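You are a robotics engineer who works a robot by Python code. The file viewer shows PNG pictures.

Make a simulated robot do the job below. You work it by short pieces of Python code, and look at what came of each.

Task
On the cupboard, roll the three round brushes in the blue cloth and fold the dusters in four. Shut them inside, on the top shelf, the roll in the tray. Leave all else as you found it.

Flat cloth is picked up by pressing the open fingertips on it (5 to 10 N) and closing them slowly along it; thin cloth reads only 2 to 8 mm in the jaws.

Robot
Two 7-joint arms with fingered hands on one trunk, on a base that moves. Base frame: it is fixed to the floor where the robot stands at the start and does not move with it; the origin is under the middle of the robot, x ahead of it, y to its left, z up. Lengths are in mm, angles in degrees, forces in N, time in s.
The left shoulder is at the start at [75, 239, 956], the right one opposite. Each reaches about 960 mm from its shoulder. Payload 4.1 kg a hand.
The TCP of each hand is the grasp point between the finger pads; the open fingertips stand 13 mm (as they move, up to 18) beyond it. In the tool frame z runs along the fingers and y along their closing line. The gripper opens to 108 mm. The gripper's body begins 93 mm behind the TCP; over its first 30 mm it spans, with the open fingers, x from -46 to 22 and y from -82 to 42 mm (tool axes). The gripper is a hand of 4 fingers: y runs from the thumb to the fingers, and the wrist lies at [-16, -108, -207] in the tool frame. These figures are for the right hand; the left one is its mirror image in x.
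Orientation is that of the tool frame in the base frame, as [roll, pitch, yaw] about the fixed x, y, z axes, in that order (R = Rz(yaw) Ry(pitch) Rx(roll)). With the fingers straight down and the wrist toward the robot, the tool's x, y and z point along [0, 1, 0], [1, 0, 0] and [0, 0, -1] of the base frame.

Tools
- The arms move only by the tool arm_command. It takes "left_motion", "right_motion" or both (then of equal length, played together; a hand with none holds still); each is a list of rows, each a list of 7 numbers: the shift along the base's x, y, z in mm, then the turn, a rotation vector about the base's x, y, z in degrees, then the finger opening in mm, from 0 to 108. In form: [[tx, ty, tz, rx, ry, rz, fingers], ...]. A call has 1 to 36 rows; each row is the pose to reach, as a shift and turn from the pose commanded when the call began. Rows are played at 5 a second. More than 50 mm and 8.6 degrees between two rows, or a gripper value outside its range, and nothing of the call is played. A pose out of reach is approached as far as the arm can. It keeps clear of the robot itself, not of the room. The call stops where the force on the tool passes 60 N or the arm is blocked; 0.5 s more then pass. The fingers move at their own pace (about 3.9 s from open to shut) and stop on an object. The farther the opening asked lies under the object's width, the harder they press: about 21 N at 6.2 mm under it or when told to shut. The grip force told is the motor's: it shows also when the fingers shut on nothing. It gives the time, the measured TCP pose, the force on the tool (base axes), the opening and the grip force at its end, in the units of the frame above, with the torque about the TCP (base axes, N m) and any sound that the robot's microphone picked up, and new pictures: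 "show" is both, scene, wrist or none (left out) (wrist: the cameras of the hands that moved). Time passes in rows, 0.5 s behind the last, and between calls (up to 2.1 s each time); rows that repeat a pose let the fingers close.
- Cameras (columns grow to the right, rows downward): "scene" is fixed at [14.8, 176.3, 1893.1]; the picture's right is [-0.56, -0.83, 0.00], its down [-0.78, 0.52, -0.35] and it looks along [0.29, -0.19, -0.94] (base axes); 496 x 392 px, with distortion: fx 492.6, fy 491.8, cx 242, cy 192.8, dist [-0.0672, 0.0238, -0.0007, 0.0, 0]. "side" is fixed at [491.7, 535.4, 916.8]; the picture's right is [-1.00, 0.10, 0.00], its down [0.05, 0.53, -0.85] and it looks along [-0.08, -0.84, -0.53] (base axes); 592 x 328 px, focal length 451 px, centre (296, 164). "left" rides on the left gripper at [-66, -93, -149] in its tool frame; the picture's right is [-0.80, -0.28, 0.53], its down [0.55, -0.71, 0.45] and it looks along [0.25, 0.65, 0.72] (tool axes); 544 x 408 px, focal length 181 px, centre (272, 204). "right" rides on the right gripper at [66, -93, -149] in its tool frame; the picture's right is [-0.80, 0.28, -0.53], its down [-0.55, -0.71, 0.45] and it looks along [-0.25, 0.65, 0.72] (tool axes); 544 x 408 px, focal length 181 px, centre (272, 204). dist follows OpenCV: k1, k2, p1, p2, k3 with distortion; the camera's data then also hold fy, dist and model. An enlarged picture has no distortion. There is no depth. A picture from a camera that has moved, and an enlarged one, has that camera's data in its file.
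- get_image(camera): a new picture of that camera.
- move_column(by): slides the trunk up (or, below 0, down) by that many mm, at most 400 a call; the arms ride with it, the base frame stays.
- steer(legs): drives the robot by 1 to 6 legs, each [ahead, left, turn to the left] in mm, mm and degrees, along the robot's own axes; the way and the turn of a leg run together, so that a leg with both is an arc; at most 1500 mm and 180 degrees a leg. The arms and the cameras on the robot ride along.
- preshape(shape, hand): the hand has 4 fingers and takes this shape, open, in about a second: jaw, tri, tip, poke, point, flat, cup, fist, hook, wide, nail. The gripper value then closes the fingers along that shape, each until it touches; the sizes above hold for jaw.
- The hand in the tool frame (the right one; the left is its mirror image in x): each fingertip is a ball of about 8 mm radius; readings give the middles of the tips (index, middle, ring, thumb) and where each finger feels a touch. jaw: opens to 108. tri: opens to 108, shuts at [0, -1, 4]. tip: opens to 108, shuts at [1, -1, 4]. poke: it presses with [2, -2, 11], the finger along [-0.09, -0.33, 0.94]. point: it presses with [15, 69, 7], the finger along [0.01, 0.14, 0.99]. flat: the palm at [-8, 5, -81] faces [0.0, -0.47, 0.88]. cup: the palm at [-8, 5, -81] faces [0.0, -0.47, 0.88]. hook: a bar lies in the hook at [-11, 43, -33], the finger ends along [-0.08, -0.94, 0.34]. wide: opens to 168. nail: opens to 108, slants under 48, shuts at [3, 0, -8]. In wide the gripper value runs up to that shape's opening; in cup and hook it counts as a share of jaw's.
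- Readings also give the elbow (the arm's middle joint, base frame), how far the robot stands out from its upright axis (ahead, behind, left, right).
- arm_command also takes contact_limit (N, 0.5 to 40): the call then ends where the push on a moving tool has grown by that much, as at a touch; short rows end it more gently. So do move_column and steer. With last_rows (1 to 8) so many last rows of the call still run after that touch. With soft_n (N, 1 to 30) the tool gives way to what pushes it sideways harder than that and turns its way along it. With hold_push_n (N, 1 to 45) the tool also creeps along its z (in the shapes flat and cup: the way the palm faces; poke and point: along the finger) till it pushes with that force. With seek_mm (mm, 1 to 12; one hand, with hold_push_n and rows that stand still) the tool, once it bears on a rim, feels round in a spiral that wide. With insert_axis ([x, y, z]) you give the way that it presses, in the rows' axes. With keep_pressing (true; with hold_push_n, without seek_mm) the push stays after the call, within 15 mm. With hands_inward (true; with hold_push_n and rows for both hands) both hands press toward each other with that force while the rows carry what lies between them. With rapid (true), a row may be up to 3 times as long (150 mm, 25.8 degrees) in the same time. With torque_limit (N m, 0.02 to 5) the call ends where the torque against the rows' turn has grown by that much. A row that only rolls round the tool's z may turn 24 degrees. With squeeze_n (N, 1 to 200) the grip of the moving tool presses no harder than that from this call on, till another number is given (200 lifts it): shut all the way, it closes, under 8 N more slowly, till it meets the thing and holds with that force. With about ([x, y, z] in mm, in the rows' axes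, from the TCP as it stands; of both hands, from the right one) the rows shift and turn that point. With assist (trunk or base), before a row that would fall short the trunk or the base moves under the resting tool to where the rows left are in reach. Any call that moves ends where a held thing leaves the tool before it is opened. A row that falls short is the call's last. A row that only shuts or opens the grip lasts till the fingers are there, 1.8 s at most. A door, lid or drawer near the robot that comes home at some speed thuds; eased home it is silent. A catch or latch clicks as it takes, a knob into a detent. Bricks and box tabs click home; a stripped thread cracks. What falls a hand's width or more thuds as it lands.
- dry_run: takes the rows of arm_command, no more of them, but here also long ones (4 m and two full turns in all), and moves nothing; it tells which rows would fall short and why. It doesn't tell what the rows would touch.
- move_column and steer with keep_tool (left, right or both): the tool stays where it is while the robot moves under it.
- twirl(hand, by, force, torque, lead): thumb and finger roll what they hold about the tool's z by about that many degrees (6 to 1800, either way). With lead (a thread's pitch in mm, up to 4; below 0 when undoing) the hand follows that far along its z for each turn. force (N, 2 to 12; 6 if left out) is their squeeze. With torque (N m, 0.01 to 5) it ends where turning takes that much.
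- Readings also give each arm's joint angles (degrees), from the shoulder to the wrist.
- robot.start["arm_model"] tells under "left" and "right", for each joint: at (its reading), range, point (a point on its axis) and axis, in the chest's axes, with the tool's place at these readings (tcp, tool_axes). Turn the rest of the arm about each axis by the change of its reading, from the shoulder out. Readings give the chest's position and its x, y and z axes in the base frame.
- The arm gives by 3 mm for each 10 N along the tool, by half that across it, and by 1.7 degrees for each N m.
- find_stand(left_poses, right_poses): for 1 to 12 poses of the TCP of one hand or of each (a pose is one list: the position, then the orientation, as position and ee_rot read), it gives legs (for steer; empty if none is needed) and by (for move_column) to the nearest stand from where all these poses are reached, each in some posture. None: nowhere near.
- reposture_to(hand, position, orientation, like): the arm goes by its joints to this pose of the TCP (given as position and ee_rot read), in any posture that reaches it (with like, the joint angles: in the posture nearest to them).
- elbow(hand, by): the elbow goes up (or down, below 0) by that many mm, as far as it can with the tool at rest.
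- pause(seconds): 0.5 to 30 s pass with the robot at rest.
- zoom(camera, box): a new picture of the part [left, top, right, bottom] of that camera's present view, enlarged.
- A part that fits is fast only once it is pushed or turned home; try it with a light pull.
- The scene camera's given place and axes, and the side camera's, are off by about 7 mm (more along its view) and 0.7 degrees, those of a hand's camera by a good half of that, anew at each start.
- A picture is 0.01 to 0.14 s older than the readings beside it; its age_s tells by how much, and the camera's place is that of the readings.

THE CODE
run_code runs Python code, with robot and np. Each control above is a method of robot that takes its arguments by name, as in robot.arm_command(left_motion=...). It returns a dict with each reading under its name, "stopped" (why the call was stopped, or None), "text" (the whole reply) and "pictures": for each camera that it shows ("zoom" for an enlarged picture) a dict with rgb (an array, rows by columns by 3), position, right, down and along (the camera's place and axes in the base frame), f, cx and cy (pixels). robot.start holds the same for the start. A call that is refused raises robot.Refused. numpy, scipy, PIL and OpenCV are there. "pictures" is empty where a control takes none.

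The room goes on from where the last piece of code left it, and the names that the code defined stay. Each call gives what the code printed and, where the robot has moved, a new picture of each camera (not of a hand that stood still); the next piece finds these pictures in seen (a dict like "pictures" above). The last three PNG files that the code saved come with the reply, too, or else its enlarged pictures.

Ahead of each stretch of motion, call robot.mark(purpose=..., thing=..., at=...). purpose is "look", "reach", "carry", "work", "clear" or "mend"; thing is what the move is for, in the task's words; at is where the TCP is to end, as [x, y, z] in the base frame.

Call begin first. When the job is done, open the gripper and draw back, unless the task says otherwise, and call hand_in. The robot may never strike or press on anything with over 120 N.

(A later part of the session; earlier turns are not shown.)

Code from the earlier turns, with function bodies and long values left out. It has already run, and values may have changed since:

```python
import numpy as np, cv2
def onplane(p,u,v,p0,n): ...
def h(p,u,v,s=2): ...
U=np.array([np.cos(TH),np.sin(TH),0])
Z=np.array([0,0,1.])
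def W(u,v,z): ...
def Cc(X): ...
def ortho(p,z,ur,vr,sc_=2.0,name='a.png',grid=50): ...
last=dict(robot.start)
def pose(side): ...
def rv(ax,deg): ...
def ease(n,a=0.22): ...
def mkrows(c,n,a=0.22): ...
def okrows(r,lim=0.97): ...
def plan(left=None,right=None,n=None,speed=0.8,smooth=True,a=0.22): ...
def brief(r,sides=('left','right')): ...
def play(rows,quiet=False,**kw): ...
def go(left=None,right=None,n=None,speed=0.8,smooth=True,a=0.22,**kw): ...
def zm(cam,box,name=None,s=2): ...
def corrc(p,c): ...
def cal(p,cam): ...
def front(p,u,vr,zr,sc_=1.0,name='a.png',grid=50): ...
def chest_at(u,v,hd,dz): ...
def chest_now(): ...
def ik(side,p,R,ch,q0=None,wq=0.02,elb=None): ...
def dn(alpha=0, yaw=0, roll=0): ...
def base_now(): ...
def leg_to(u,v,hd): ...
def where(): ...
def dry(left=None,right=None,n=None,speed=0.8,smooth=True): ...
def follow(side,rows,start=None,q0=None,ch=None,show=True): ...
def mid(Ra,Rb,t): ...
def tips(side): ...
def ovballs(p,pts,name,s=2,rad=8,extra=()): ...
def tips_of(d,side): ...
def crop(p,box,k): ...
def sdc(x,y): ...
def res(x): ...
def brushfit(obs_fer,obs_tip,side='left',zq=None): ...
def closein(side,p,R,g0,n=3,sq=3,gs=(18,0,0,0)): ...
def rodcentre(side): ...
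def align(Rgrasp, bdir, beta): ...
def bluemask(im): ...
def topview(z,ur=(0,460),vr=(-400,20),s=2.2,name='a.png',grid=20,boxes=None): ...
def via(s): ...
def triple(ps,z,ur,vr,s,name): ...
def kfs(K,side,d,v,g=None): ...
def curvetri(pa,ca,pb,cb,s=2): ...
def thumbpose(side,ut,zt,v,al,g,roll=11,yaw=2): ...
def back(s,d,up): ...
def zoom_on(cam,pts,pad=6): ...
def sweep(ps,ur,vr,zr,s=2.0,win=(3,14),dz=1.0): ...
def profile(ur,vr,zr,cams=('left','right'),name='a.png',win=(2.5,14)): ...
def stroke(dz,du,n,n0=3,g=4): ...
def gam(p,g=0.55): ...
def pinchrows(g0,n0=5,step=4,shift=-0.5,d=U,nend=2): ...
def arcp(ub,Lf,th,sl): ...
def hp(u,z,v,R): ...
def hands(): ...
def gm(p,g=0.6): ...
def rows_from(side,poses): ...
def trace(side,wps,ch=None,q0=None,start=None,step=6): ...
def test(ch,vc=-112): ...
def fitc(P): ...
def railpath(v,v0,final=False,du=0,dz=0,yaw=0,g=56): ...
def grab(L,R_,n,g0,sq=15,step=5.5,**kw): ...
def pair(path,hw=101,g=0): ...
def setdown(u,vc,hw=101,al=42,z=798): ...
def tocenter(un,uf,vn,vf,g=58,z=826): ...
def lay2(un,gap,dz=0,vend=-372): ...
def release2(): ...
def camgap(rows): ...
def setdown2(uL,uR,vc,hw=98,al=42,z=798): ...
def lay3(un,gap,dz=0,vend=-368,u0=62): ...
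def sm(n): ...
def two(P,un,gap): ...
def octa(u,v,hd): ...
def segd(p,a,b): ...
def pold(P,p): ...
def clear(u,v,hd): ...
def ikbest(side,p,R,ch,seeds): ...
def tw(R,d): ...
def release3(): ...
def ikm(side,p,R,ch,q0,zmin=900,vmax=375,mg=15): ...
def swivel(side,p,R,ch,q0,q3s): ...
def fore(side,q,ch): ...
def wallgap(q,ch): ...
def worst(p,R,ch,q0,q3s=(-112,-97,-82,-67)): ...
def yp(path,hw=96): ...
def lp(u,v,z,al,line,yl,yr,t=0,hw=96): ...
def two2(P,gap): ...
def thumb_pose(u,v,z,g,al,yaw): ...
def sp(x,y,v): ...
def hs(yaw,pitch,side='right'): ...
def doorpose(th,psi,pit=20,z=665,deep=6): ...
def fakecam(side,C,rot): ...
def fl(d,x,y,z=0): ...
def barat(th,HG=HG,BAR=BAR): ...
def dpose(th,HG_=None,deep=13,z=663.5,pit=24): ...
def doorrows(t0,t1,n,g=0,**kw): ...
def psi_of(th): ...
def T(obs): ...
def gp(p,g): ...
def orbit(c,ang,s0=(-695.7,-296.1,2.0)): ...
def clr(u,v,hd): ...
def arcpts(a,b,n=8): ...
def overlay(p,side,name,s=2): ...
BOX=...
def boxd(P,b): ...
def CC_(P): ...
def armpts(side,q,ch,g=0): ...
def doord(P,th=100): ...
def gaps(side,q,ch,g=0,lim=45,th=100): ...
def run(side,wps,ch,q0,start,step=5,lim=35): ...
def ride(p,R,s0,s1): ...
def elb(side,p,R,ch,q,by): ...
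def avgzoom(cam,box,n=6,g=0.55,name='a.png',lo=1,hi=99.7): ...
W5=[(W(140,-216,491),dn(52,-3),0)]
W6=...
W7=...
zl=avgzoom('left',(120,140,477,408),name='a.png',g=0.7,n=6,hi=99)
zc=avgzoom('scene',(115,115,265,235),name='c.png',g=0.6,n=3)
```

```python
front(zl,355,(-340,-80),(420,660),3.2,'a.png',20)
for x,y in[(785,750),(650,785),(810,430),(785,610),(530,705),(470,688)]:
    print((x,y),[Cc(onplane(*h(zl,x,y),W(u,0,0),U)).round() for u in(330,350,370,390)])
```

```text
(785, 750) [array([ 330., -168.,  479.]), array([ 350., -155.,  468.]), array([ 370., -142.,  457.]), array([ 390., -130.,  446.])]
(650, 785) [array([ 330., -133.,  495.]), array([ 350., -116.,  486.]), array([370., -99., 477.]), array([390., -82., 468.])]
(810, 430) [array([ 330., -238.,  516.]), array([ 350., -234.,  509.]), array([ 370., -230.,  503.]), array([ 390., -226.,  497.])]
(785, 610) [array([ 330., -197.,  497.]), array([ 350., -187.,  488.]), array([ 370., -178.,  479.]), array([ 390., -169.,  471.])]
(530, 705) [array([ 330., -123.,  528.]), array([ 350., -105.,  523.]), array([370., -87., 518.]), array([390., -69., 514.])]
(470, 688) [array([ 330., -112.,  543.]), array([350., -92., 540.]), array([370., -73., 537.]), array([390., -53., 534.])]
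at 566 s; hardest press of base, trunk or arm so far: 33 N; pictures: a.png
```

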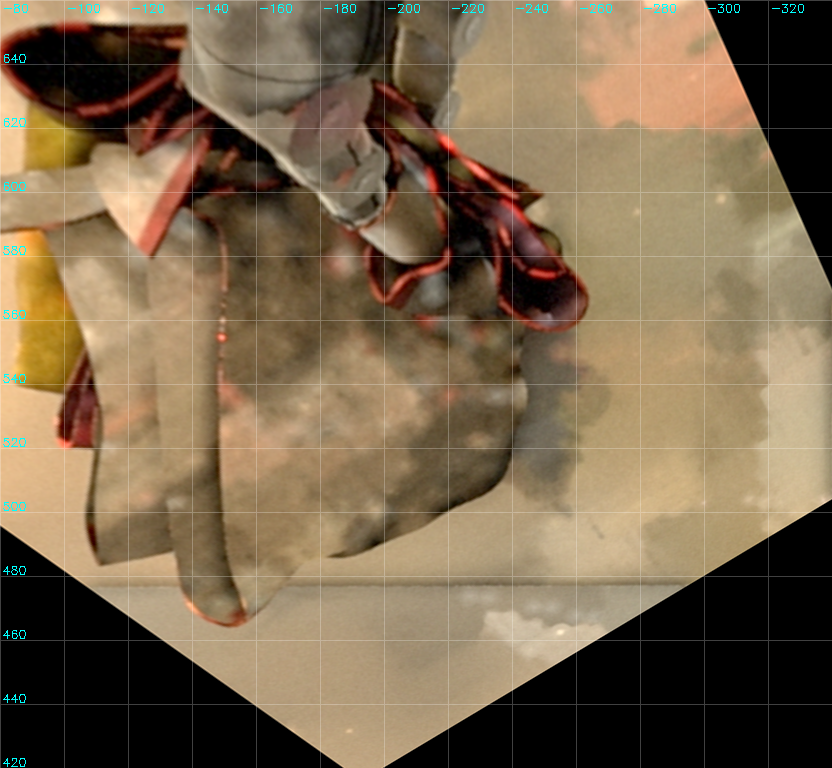

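```python
W7=[(W(349,-204,590),dn(64,4,25),0),(W(333,-214,578),dn(63,3,25),0),(W(303,-236,566),dn(60,1,24),0)]
q=run('left',W7,chest_now(),last['left_joint angles'],pose('left'),lim=30)
r=go(left=W7,n=9)
zl=avgzoom('left',(120,140,477,408),name='a.png',g=0.7,n=6,hi=99); front(zl,330,(-340,-80),(420,660),3.2,'b.png',20)
```

```text
[ 349. -204.  590.] [ 40.  43. -46.  33. -77. -42. 126.] e 0 el [-159.  -65.  719.] wr [ 115. -203.  591.] {'fore-ldoor': 25}
   [ 333. -214.  578.] [ 37.  42. -45.  37. -75. -43. 122.] e 0 el [-167.  -57.  709.] wr [  99. -211.  583.] {}
   [ 303. -236.  566.] [ 33.  42. -42.  47. -70. -44. 113.] e 0 el [-183.  -44.  692.] wr [  69. -229.  581.] {'housing-tray': 19}
t 567.9 stopped None
left C [ 302.8 -236.   566.1] rot [119.9, -24.3, 71.3] F [2.8, -0.6, -0.2] w 0.0 gf 20.3 q [32.8, 41.9, -41.4, 47.5, -70.1, -44.2, 112.2] elb [-186.3  -43.3  692. ]
  | right_touch: [[9.8, 7.9, -12.8], [-5.8, 6.0, -15.9], [-32.1, 4.9, -38.4], -]
  | left joints allow a turn about the tool's z of: [180.0, -70.0]
  | hardest press of base, trunk or arm so far: 33 N
  | stops so far: 5
at 568 s; hardest press of base, trunk or arm so far: 33 N; pictures: scene, left, side, a.png, b.png
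```

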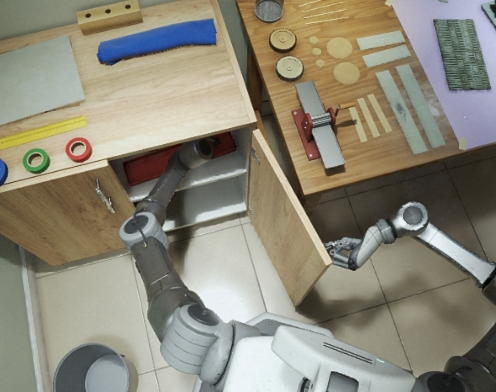

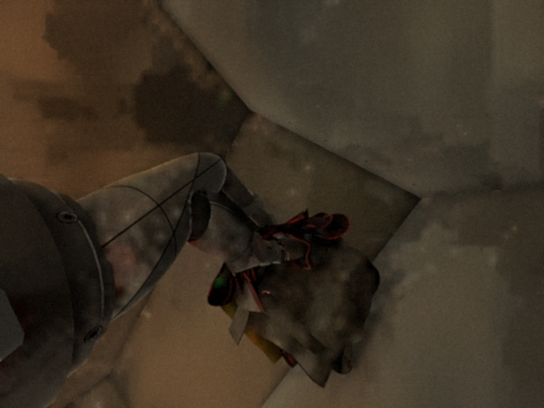

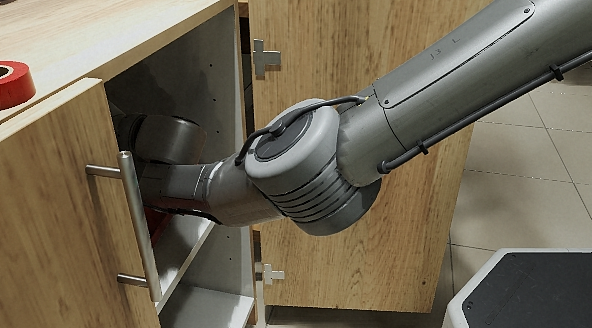

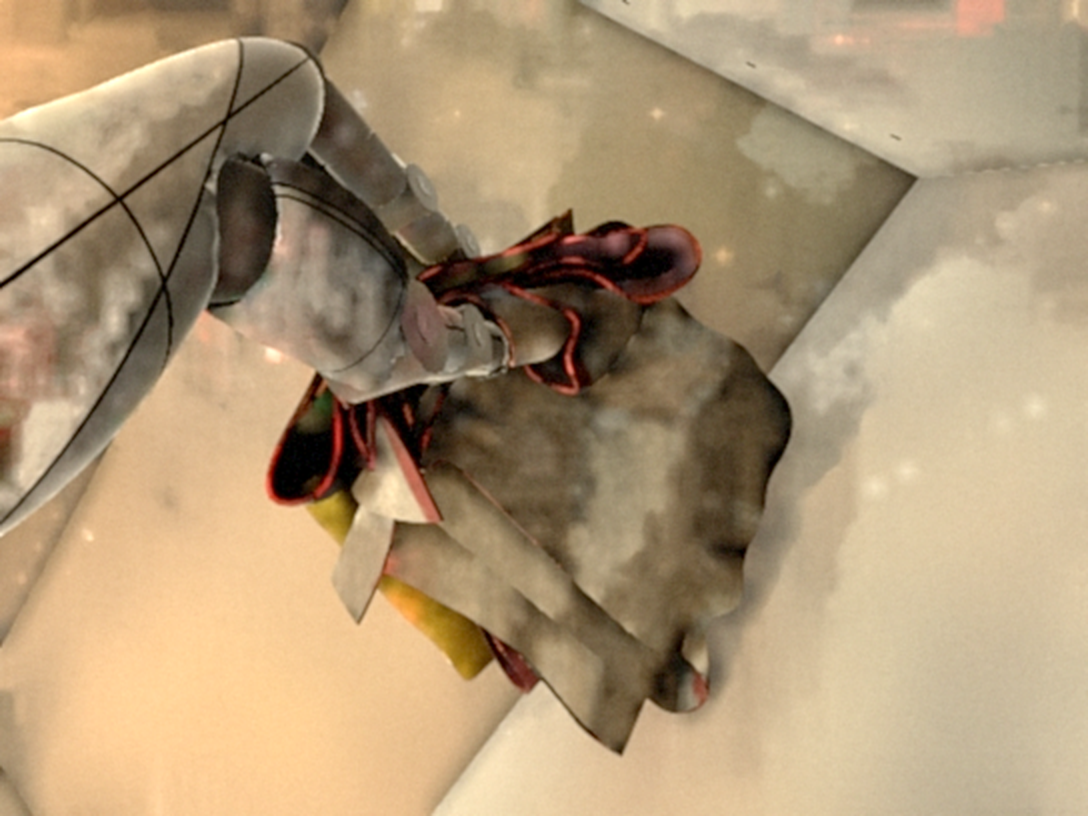

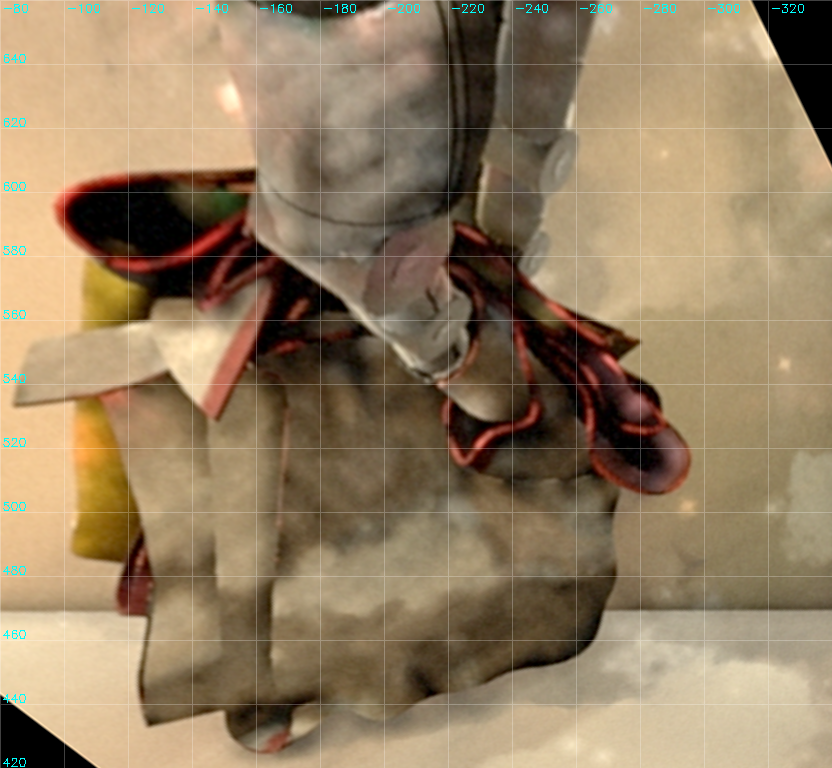

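```python
print([Cc(onplane(*h(zl,x,y),W(0,0,440),Z)).round() for x,y in[(700,700),(735,612),(622,752),(770,470)]])
W8=[(W(283,-250,556),dn(56,-1,22),0),(W(258,-264,532),dn(49,-4,17),0)]
q=run('left',W8,chest_now(),last['left_joint angles'],pose('left'),lim=30)
r=go(left=W8,n=7)
zl=avgzoom('left',(150,160,420,362),name='a.png',g=0.7,n=6,hi=99); ortho(zl,441,(170,450),(-380,-60),2.8,'b.png',20)
```

```text
[array([ 302., -182.,  440.]), array([ 317., -202.,  440.]), array([ 316., -139.,  440.]), array([ 362., -235.,  440.])]
   [ 283. -250.  556.] [ 30.  41. -39.  53. -64. -44. 106.] e 0 el [-195.  -37.  680.] wr [  51. -241.  586.] {'housing-tray': 19}
   [ 258. -264.  532.] [ 27.  40. -37.  60. -55. -42. 100.] e 0 el [-209.  -32.  666.] wr [  31. -249.  588.] {'housing-tray': 22, 'cam-rwall': 25}
t 570.7 stopped None
left C [ 257.8 -264.7  531.4] rot [130.8, -16.8, 66.4] F [1.4, -0.9, 0.6] w 0.0 gf 20.4 q [27.0, 39.6, -36.5, 59.7, -56.0, -42.5, 99.9] elb [-212.5  -32.6  665. ]
  | right_touch: [[10.9, 8.4, -12.4], [-5.8, 6.2, -16.6], [-31.6, 4.3, -38.5], -]
  | left joints allow a turn about the tool's z of: [350.0, -120.0]
  | hardest press of base, trunk or arm so far: 33 N
  | stops so far: 5
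at 571 s; hardest press of base, trunk or arm so far: 33 N; pictures: scene, left, side, a.png, b.png
```

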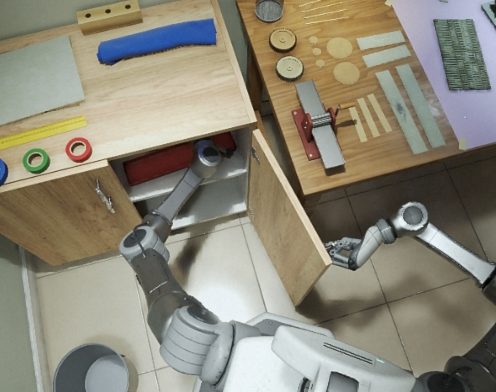

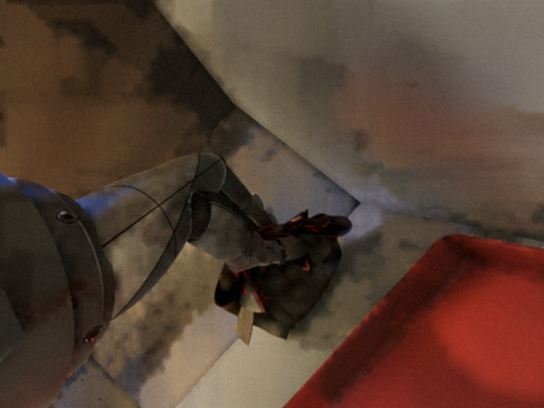

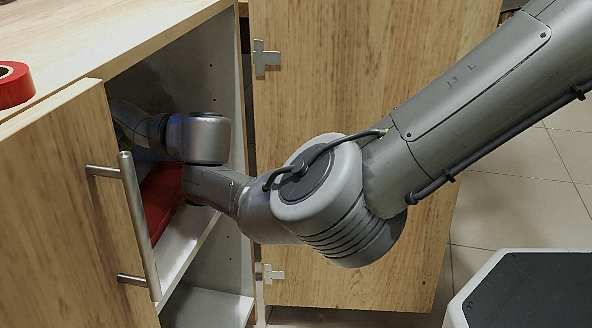

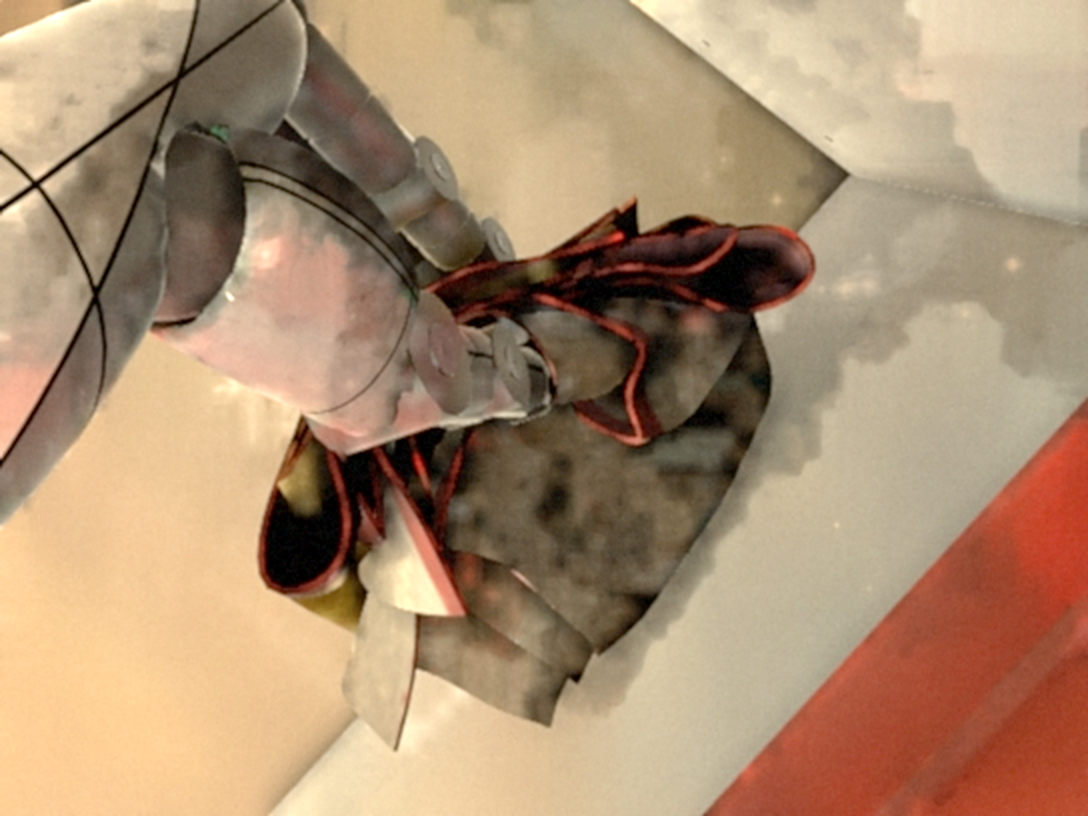

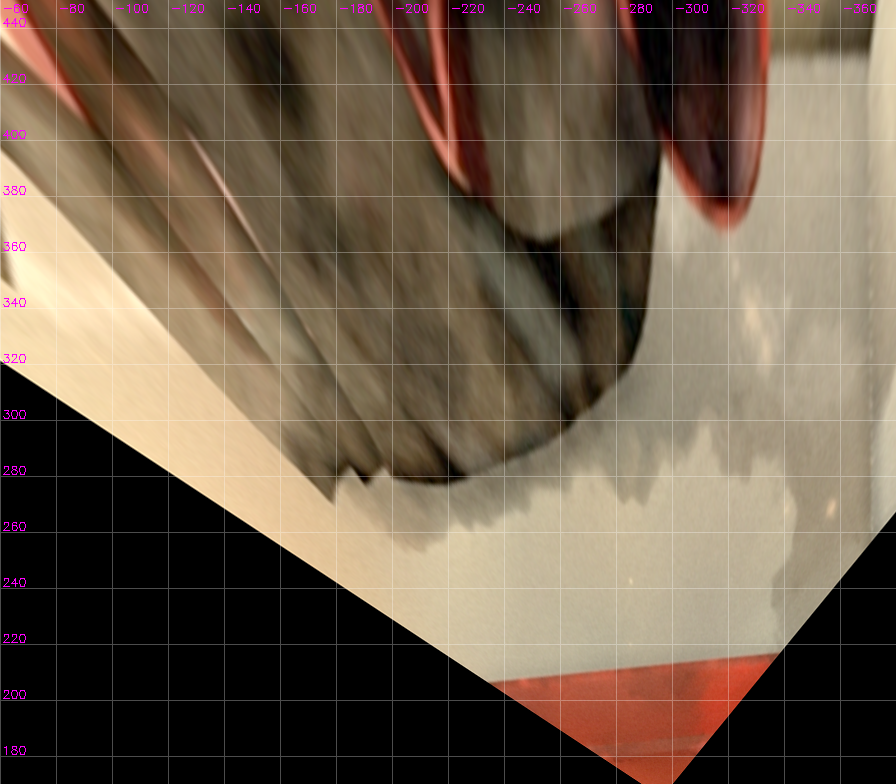

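```python
W9=[(W(232,-271,508),dn(41,-5,9),0),(W(208,-273,479),dn(34,-6,0),0)]
q=run('left',W9,chest_now(),last['left_joint angles'],pose('left'),lim=30)
r=go(left=W9,n=7)
zl=avgzoom('left',(150,160,420,362),name='a.png',g=0.7,n=6,hi=99); zc=avgzoom('scene',(115,115,265,235),name='c.png',g=0.6,n=3)
```

```text
[ 232. -271.  508.] [ 24.  39. -35.  66. -43. -43.  94.] e 0 el [-225.  -25.  653.] wr [  16. -249.  595.] {'cam-rwall': 18, 'housing-tray': 29}
   [ 208. -273.  479.] [ 21.  39. -33.  70. -34. -40.  94.] e 0 el [-238.  -13.  645.] wr [   5. -235.  590.] {'cam-rwall': 19, 'thumb-tray': 3, 'thumb-shelf': 21, 'fingers-tray': 20}
t 572.7 stopped None
left C [ 207.5 -273.   479.3] rot [146.1, 0.0, 63.9] F [-0.6, -0.7, 2.7] w 0.0 gf 20.3 q [20.9, 39.0, -33.1, 70.5, -33.7, -40.0, 93.4] elb [-240.6  -10.8  646. ]
  | right_touch: [[10.7, 7.7, -11.7], [-5.8, 6.3, -15.9], [-32.2, 3.8, -37.8], -]
  | left joints allow a turn about the tool's z of: [350.0, -150.0]
  | hardest press of base, trunk or arm so far: 33 N
  | stops so far: 5
at 573 s; hardest press of base, trunk or arm so far: 33 N; pictures: scene, left, side, a.png, c.png
```

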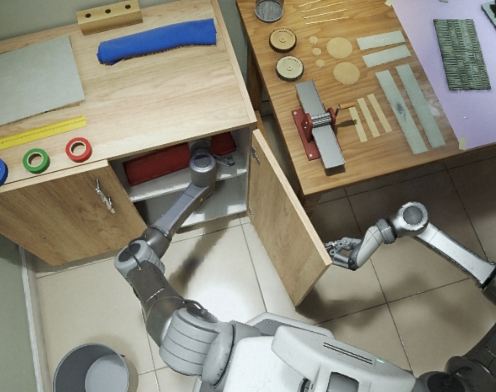

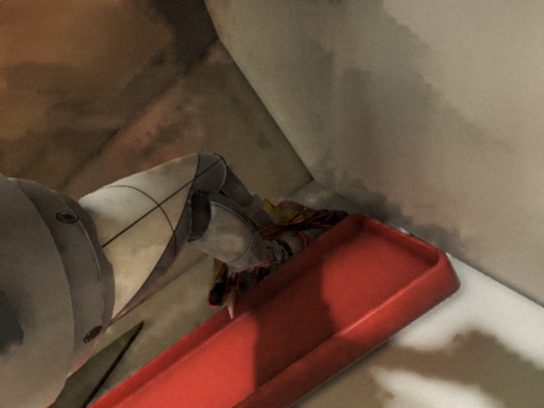

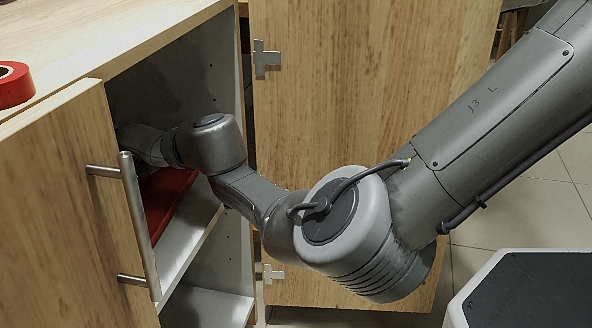

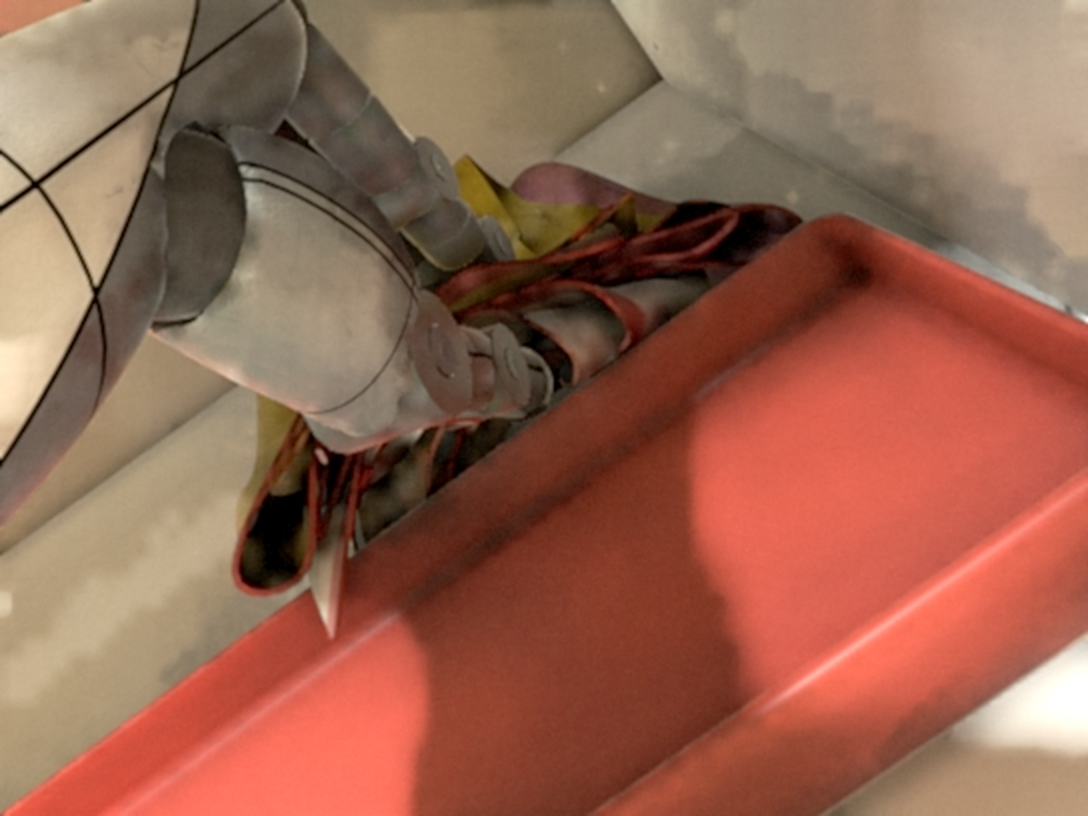

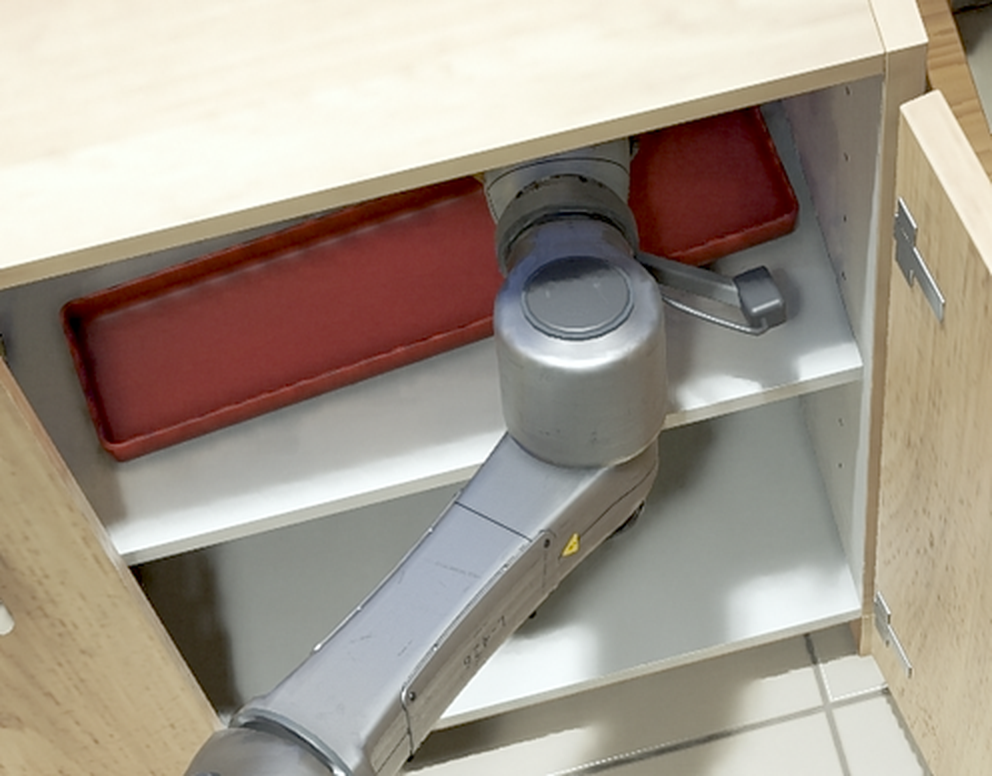

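```python
robot.mark(purpose='clear',thing='folded dusters on the top shelf',at=W(135,-262,505).round().tolist())
p0,R0=pose('left')
rows=np.array([np.r_[W(204,-273,483)-p0,0,0,0,14],np.r_[W(202,-273,485)-p0,0,0,0,26],np.r_[W(201,-273,486)-p0,0,0,0,30],np.r_[W(201,-273,486)-p0,0,0,0,30],np.r_[W(201,-273,486)-p0,0,0,0,30],np.r_[W(196,-273,486)-p0,0,0,0,30],np.r_[W(185,-274,486)-p0,0,0,0,30],np.r_[W(172,-274,487)-p0,0,0,0,30],np.r_[W(158,-273,491)-p0,0,0,0,30],np.r_[W(145,-268,498)-p0,0,0,0,30],np.r_[W(135,-262,505)-p0,0,0,0,30]])
r=play({'left':rows})
zl=avgzoom('left',(150,120,420,322),name='a.png',g=0.7,n=6,hi=99); zc=avgzoom('scene',(115,115,265,235),name='c.png',g=0.6,n=3)
```

```text
t 575.5 stopped None
left C [ 135.  -261.5  505.4] rot [146.1, 0.1, 63.8] F [0.2, -2.1, 0.8] w 30.0 gf 0.0 q [12.1, 42.6, -32.4, 90.2, -31.1, -50.9, 88.7] elb [-276.    40.1  642. ]
  | right_touch: [[11.7, 8.4, -11.8], [-6.6, 6.5, -15.5], [-31.8, 5.3, -38.1], -]
  | left joints allow a turn about the tool's z of: [350.0, -190.0]
  | hardest press of base, trunk or arm so far: 33 N
  | stops so far: 5
at 575 s; hardest press of base, trunk or arm so far: 33 N; pictures: scene, left, side, a.png, c.png
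```

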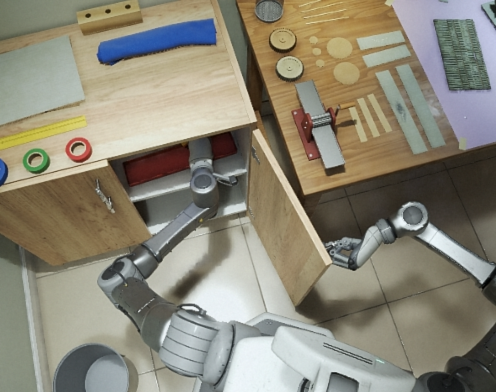

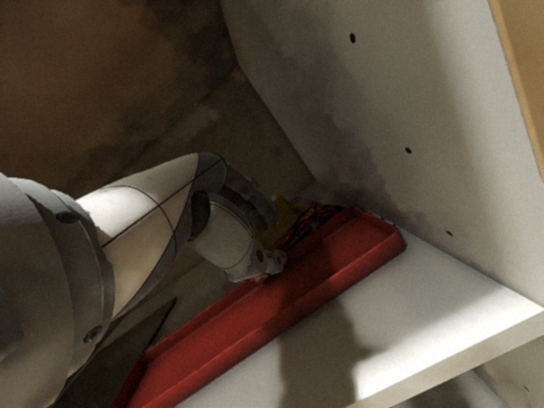

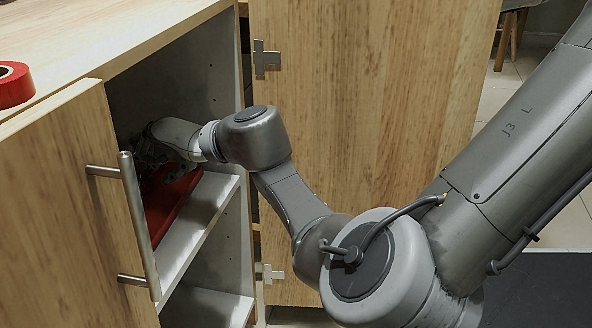

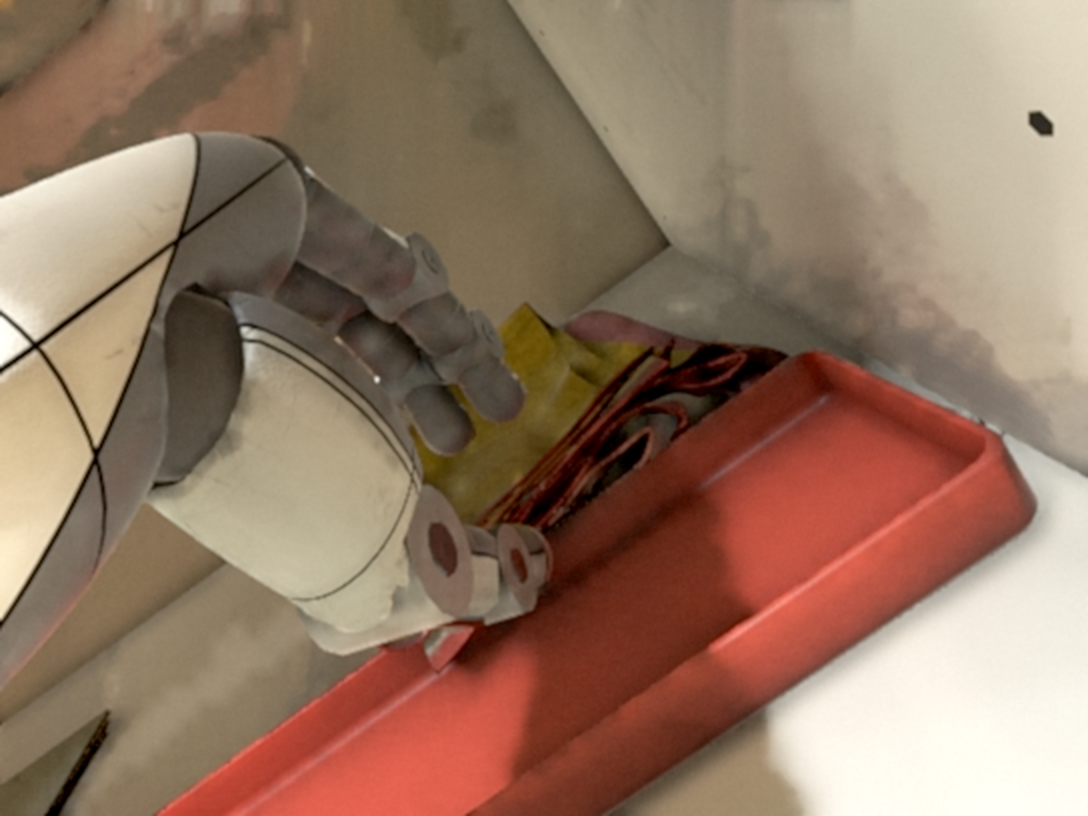

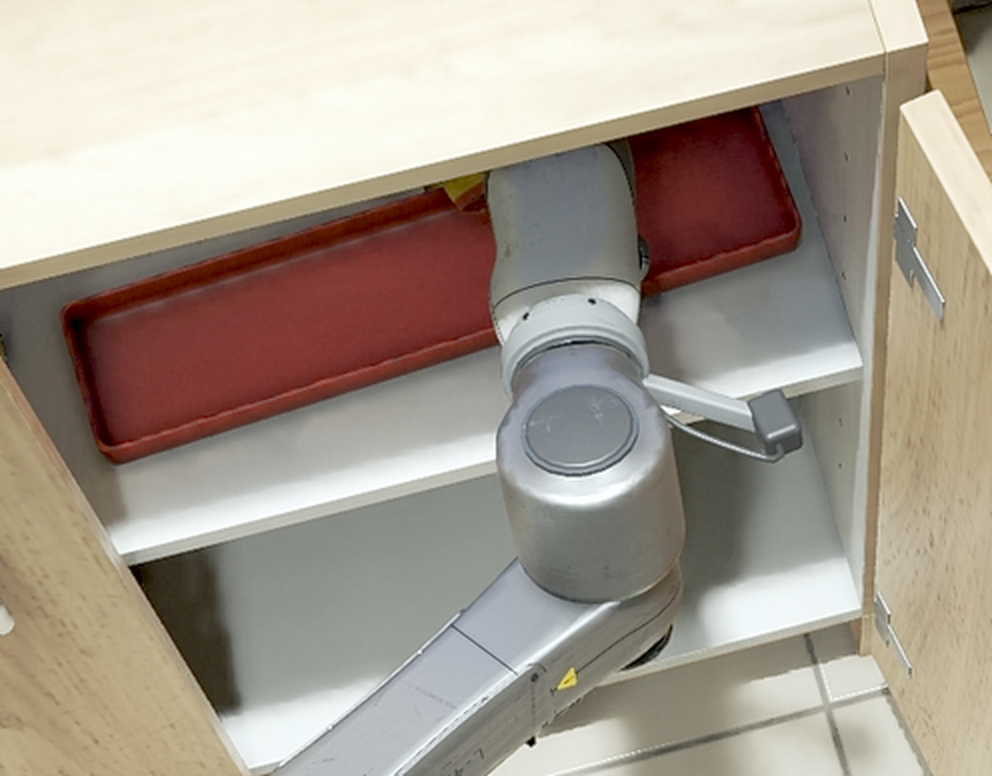

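```python
ortho(zc,459,(-20,260),(-400,40),2.2,'a.png',20)
BOX['tray']=((74,-364,439),(180,4,459))
Wt=[(W(100,-225,505),dn(20,0),30),(W(87,-200,480),dn(11,3.5),30),(W(87,-200,458),dn(10,3.5),30),(W(56,-202,458),dn(10,0),0)]
q=run('left',Wt,chest_now(),last['left_joint angles'],pose('left'),lim=30)
```

```text
[ 100. -225.  505.] [ 11.  47. -32. 101. -10. -66.  80.] e 0 el [-271.   64.  660.] wr [ -73. -209.  662.] {'thumb-tray': 20}
   [  87. -200.  480.] [ 11.  48. -30. 102.  -0. -69.  78.] e 0 el [-270.   71.  665.] wr [ -59. -193.  663.] {'thumb-tray': 5, 'fingers-tray': 12, 'thumb-shelf': 22}
   [  87. -200.  458.] [ 11.  47. -31.  99.  -0. -67.  78.] e 0 el [-273.   66.  659.] wr [ -56. -193.  643.] {'thumb-tray': 0, 'fingers-tray': -9, 'thumb-shelf': 0, 'fingers-shelf': 10}
   [  56. -202.  458.] [  7.  48. -31. 104.  -2. -67.  78.] e 0 el [-289.   84.  660.] wr [ -87. -186.  643.] {'fingers-tray': -9, 'thumb-tray': -9, 'thumb-shelf': 3, 'fingers-shelf': 7}
at 575 s; hardest press of base, trunk or arm so far: 33 N; pictures: a.png
```

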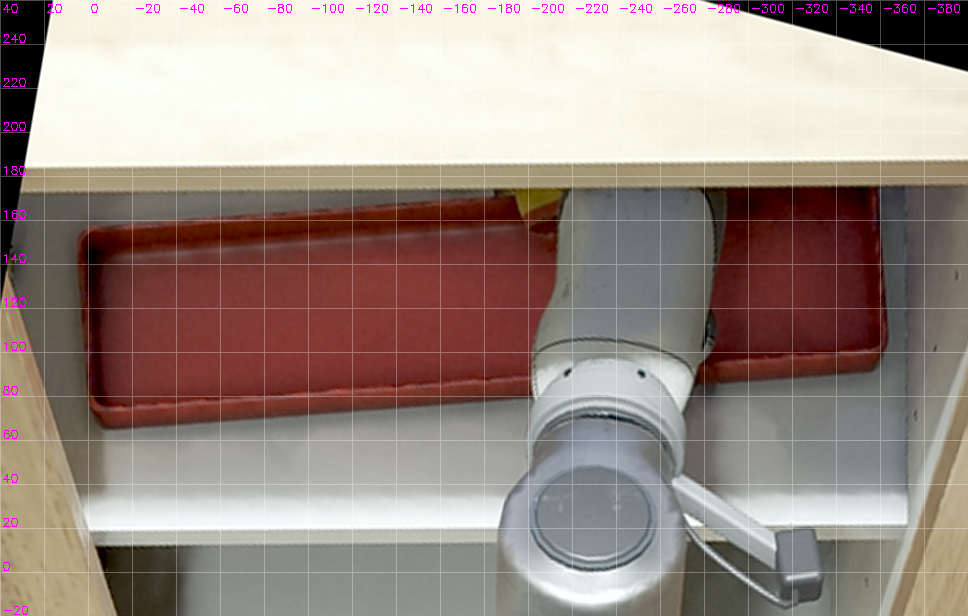

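```python
robot.mark(purpose='mend',thing='tray back to its place',at=W(56.5,-202,460).round().tolist())
r=go(left=[(W(102,-228,503),dn(20,0),30),(W(88,-201,482),dn(10,4),28),(W(88,-200,460),dn(8,4),26)],n=11)
zs=avgzoom('side',(100,130,280,290),name='b.png',g=0.6,n=2)
r=play({'left':np.array([[0,0,0,0,0,0,0.]]*2)},squeeze_n=6)
print(last['left_fingertips'],last.get('left_touch'))
zl=avgzoom('left',(150,120,420,322),name='a.png',g=0.7,n=4,hi=99)
```

```text
t 578.2 stopped None
left C [  88.8 -200.4  460. ] rot [172.0, -0.2, 74.2] F [-1.0, -0.7, 2.1] w 26.1 gf 0.0 q [11.6, 47.7, -30.9, 98.8, 2.8, -68.8, 76.9] elb [-267.8   64.4  664. ]
  | right_touch: [[10.8, 6.8, -11.6], [-6.0, 5.8, -16.4], [-31.7, 4.7, -38.2], -]
  | left joints allow a turn about the tool's z of: [70.0, -160.0]
  | hardest press of base, trunk or arm so far: 33 N
  | stops so far: 5
t 580.1 stopped None
left C [  88.4 -200.3  459.7] rot [172.0, -0.2, 74.2] F [0.8, -1.9, 0.4] w 0.0 gf 6.6 q [11.6, 47.7, -31.0, 98.9, 2.8, -68.8, 77.0] elb [-268.1   65.3  664. ]
  | left_mean force: [0.3, -0.54, 0.19]
  | left_touch: [[-9.4, -0.9, 3.7], [9.7, -0.8, 4.4], -, [-1.2, -4.9, 4.2]]
  | right_mean force: [1.22, -0.22, 1.24]
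  | right_touch: [[11.6, 8.0, -11.7], [-7.4, 5.3, -15.2], [-31.3, 4.1, -38.3], -]
  | left joints allow a turn about the tool's z of: [70.0, -160.0]
  | hardest press of base, trunk or arm so far: 33 N
  | stops so far: 5
[[-9.0, 5.0, 4.5], [9.2, 3.8, 4.5], [27.6, -7.4, -66.5], [-1.4, -10.9, 2.9]] [[-9.4, -0.9, 3.7], [9.7, -0.8, 4.4], None, [-1.2, -4.9, 4.2]]
at 580 s; hardest press of base, trunk or arm so far: 33 N; pictures: scene, left, side, b.png, a.png
```

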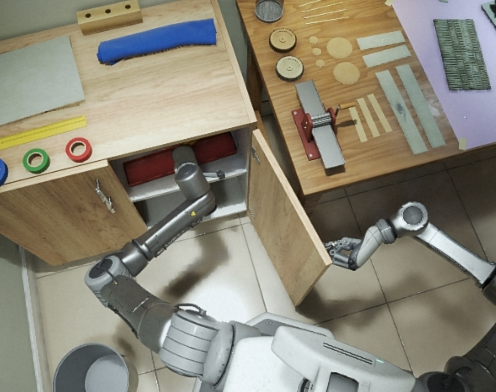

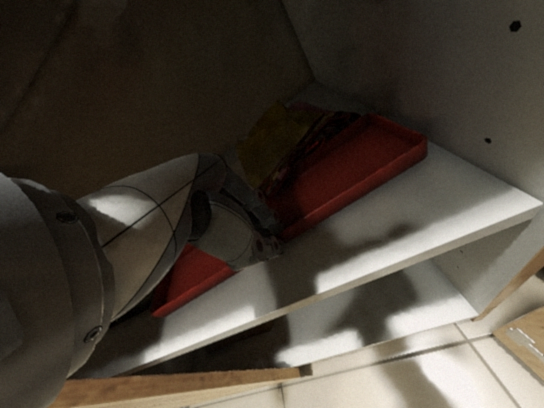

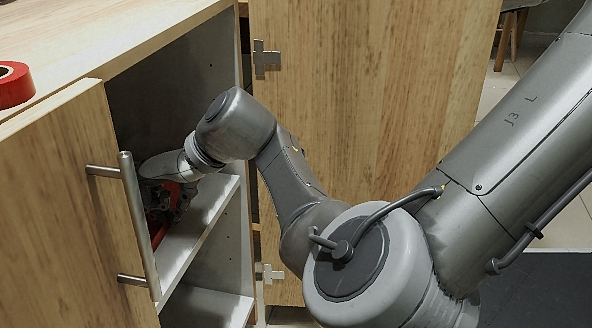

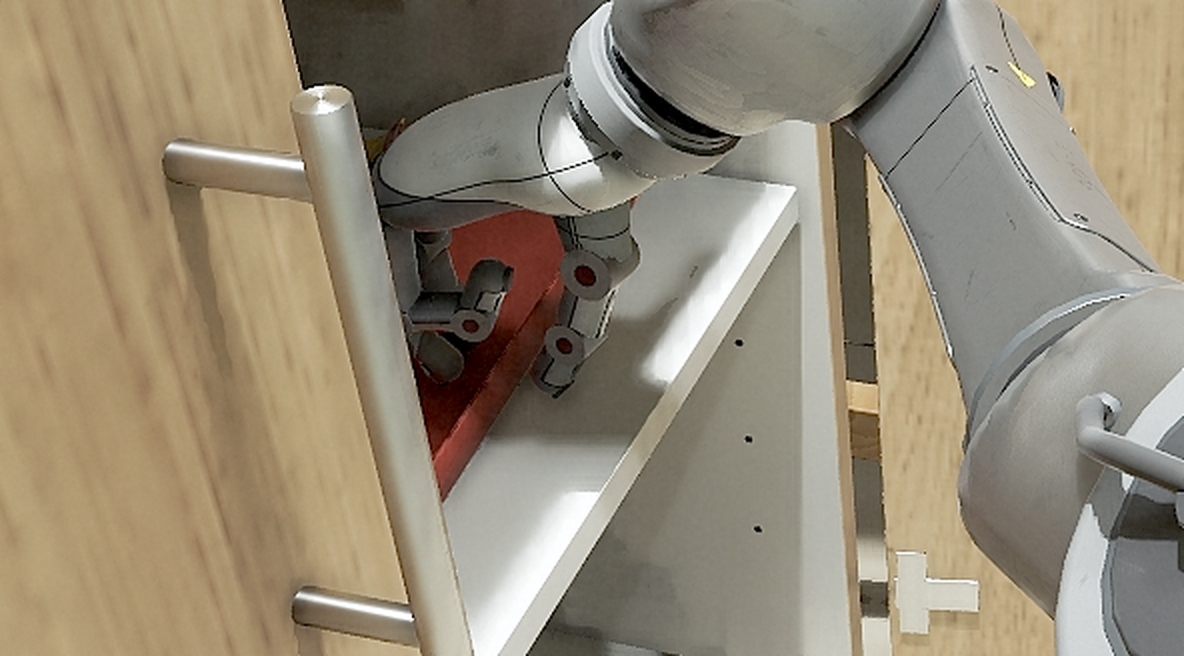

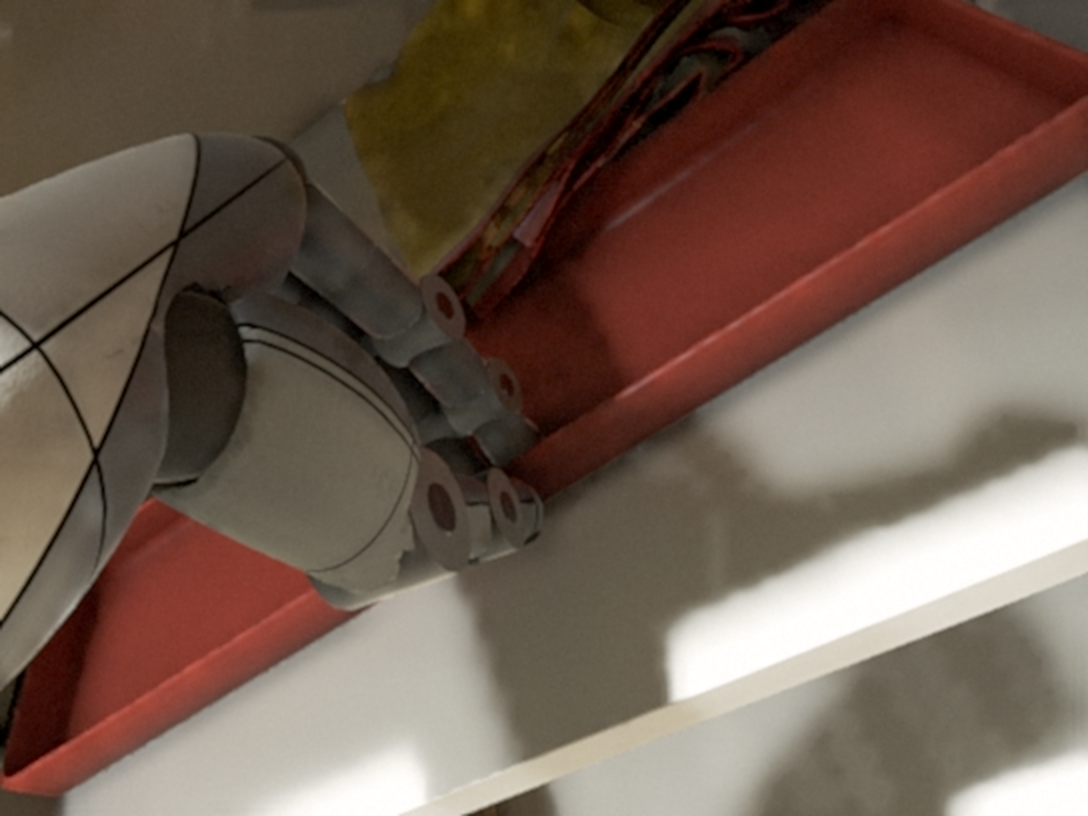

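```python
r=go(left=[(W(58.5,-201,460),dn(8,0.2),0)],n=6)
zl=avgzoom('left',(200,60,440,240),name='a.png',g=0.6,n=6,hi=99); zc=avgzoom('scene',(115,115,265,235),name=None,g=0.6,n=3); ortho(zc,459,(-20,260),(-400,40),2.2,'b.png',20)
```

```text
t 581.9 stopped None
left C [  58.  -201.2  460.2] rot [172.2, 0.0, 70.4] F [-1.0, -1.1, 0.6] w 0.0 gf 6.0 q [7.8, 49.0, -30.9, 104.4, 1.9, -68.2, 76.1] elb [-284.4   83.9  664. ]
  | left_touch: [[-10.0, -0.1, 3.2], [9.4, -1.7, 3.5], -, [-0.3, -3.7, 4.2]]
  | right_touch: [[10.4, 8.1, -12.1], [-7.4, 5.9, -16.6], [-31.9, 3.9, -37.1], -]
  | left joints allow a turn about the tool's z of: [70.0, -170.0]
  | hardest press of base, trunk or arm so far: 33 N
  | stops so far: 5
at 582 s; hardest press of base, trunk or arm so far: 33 N; pictures: scene, left, side, a.png, b.png
```

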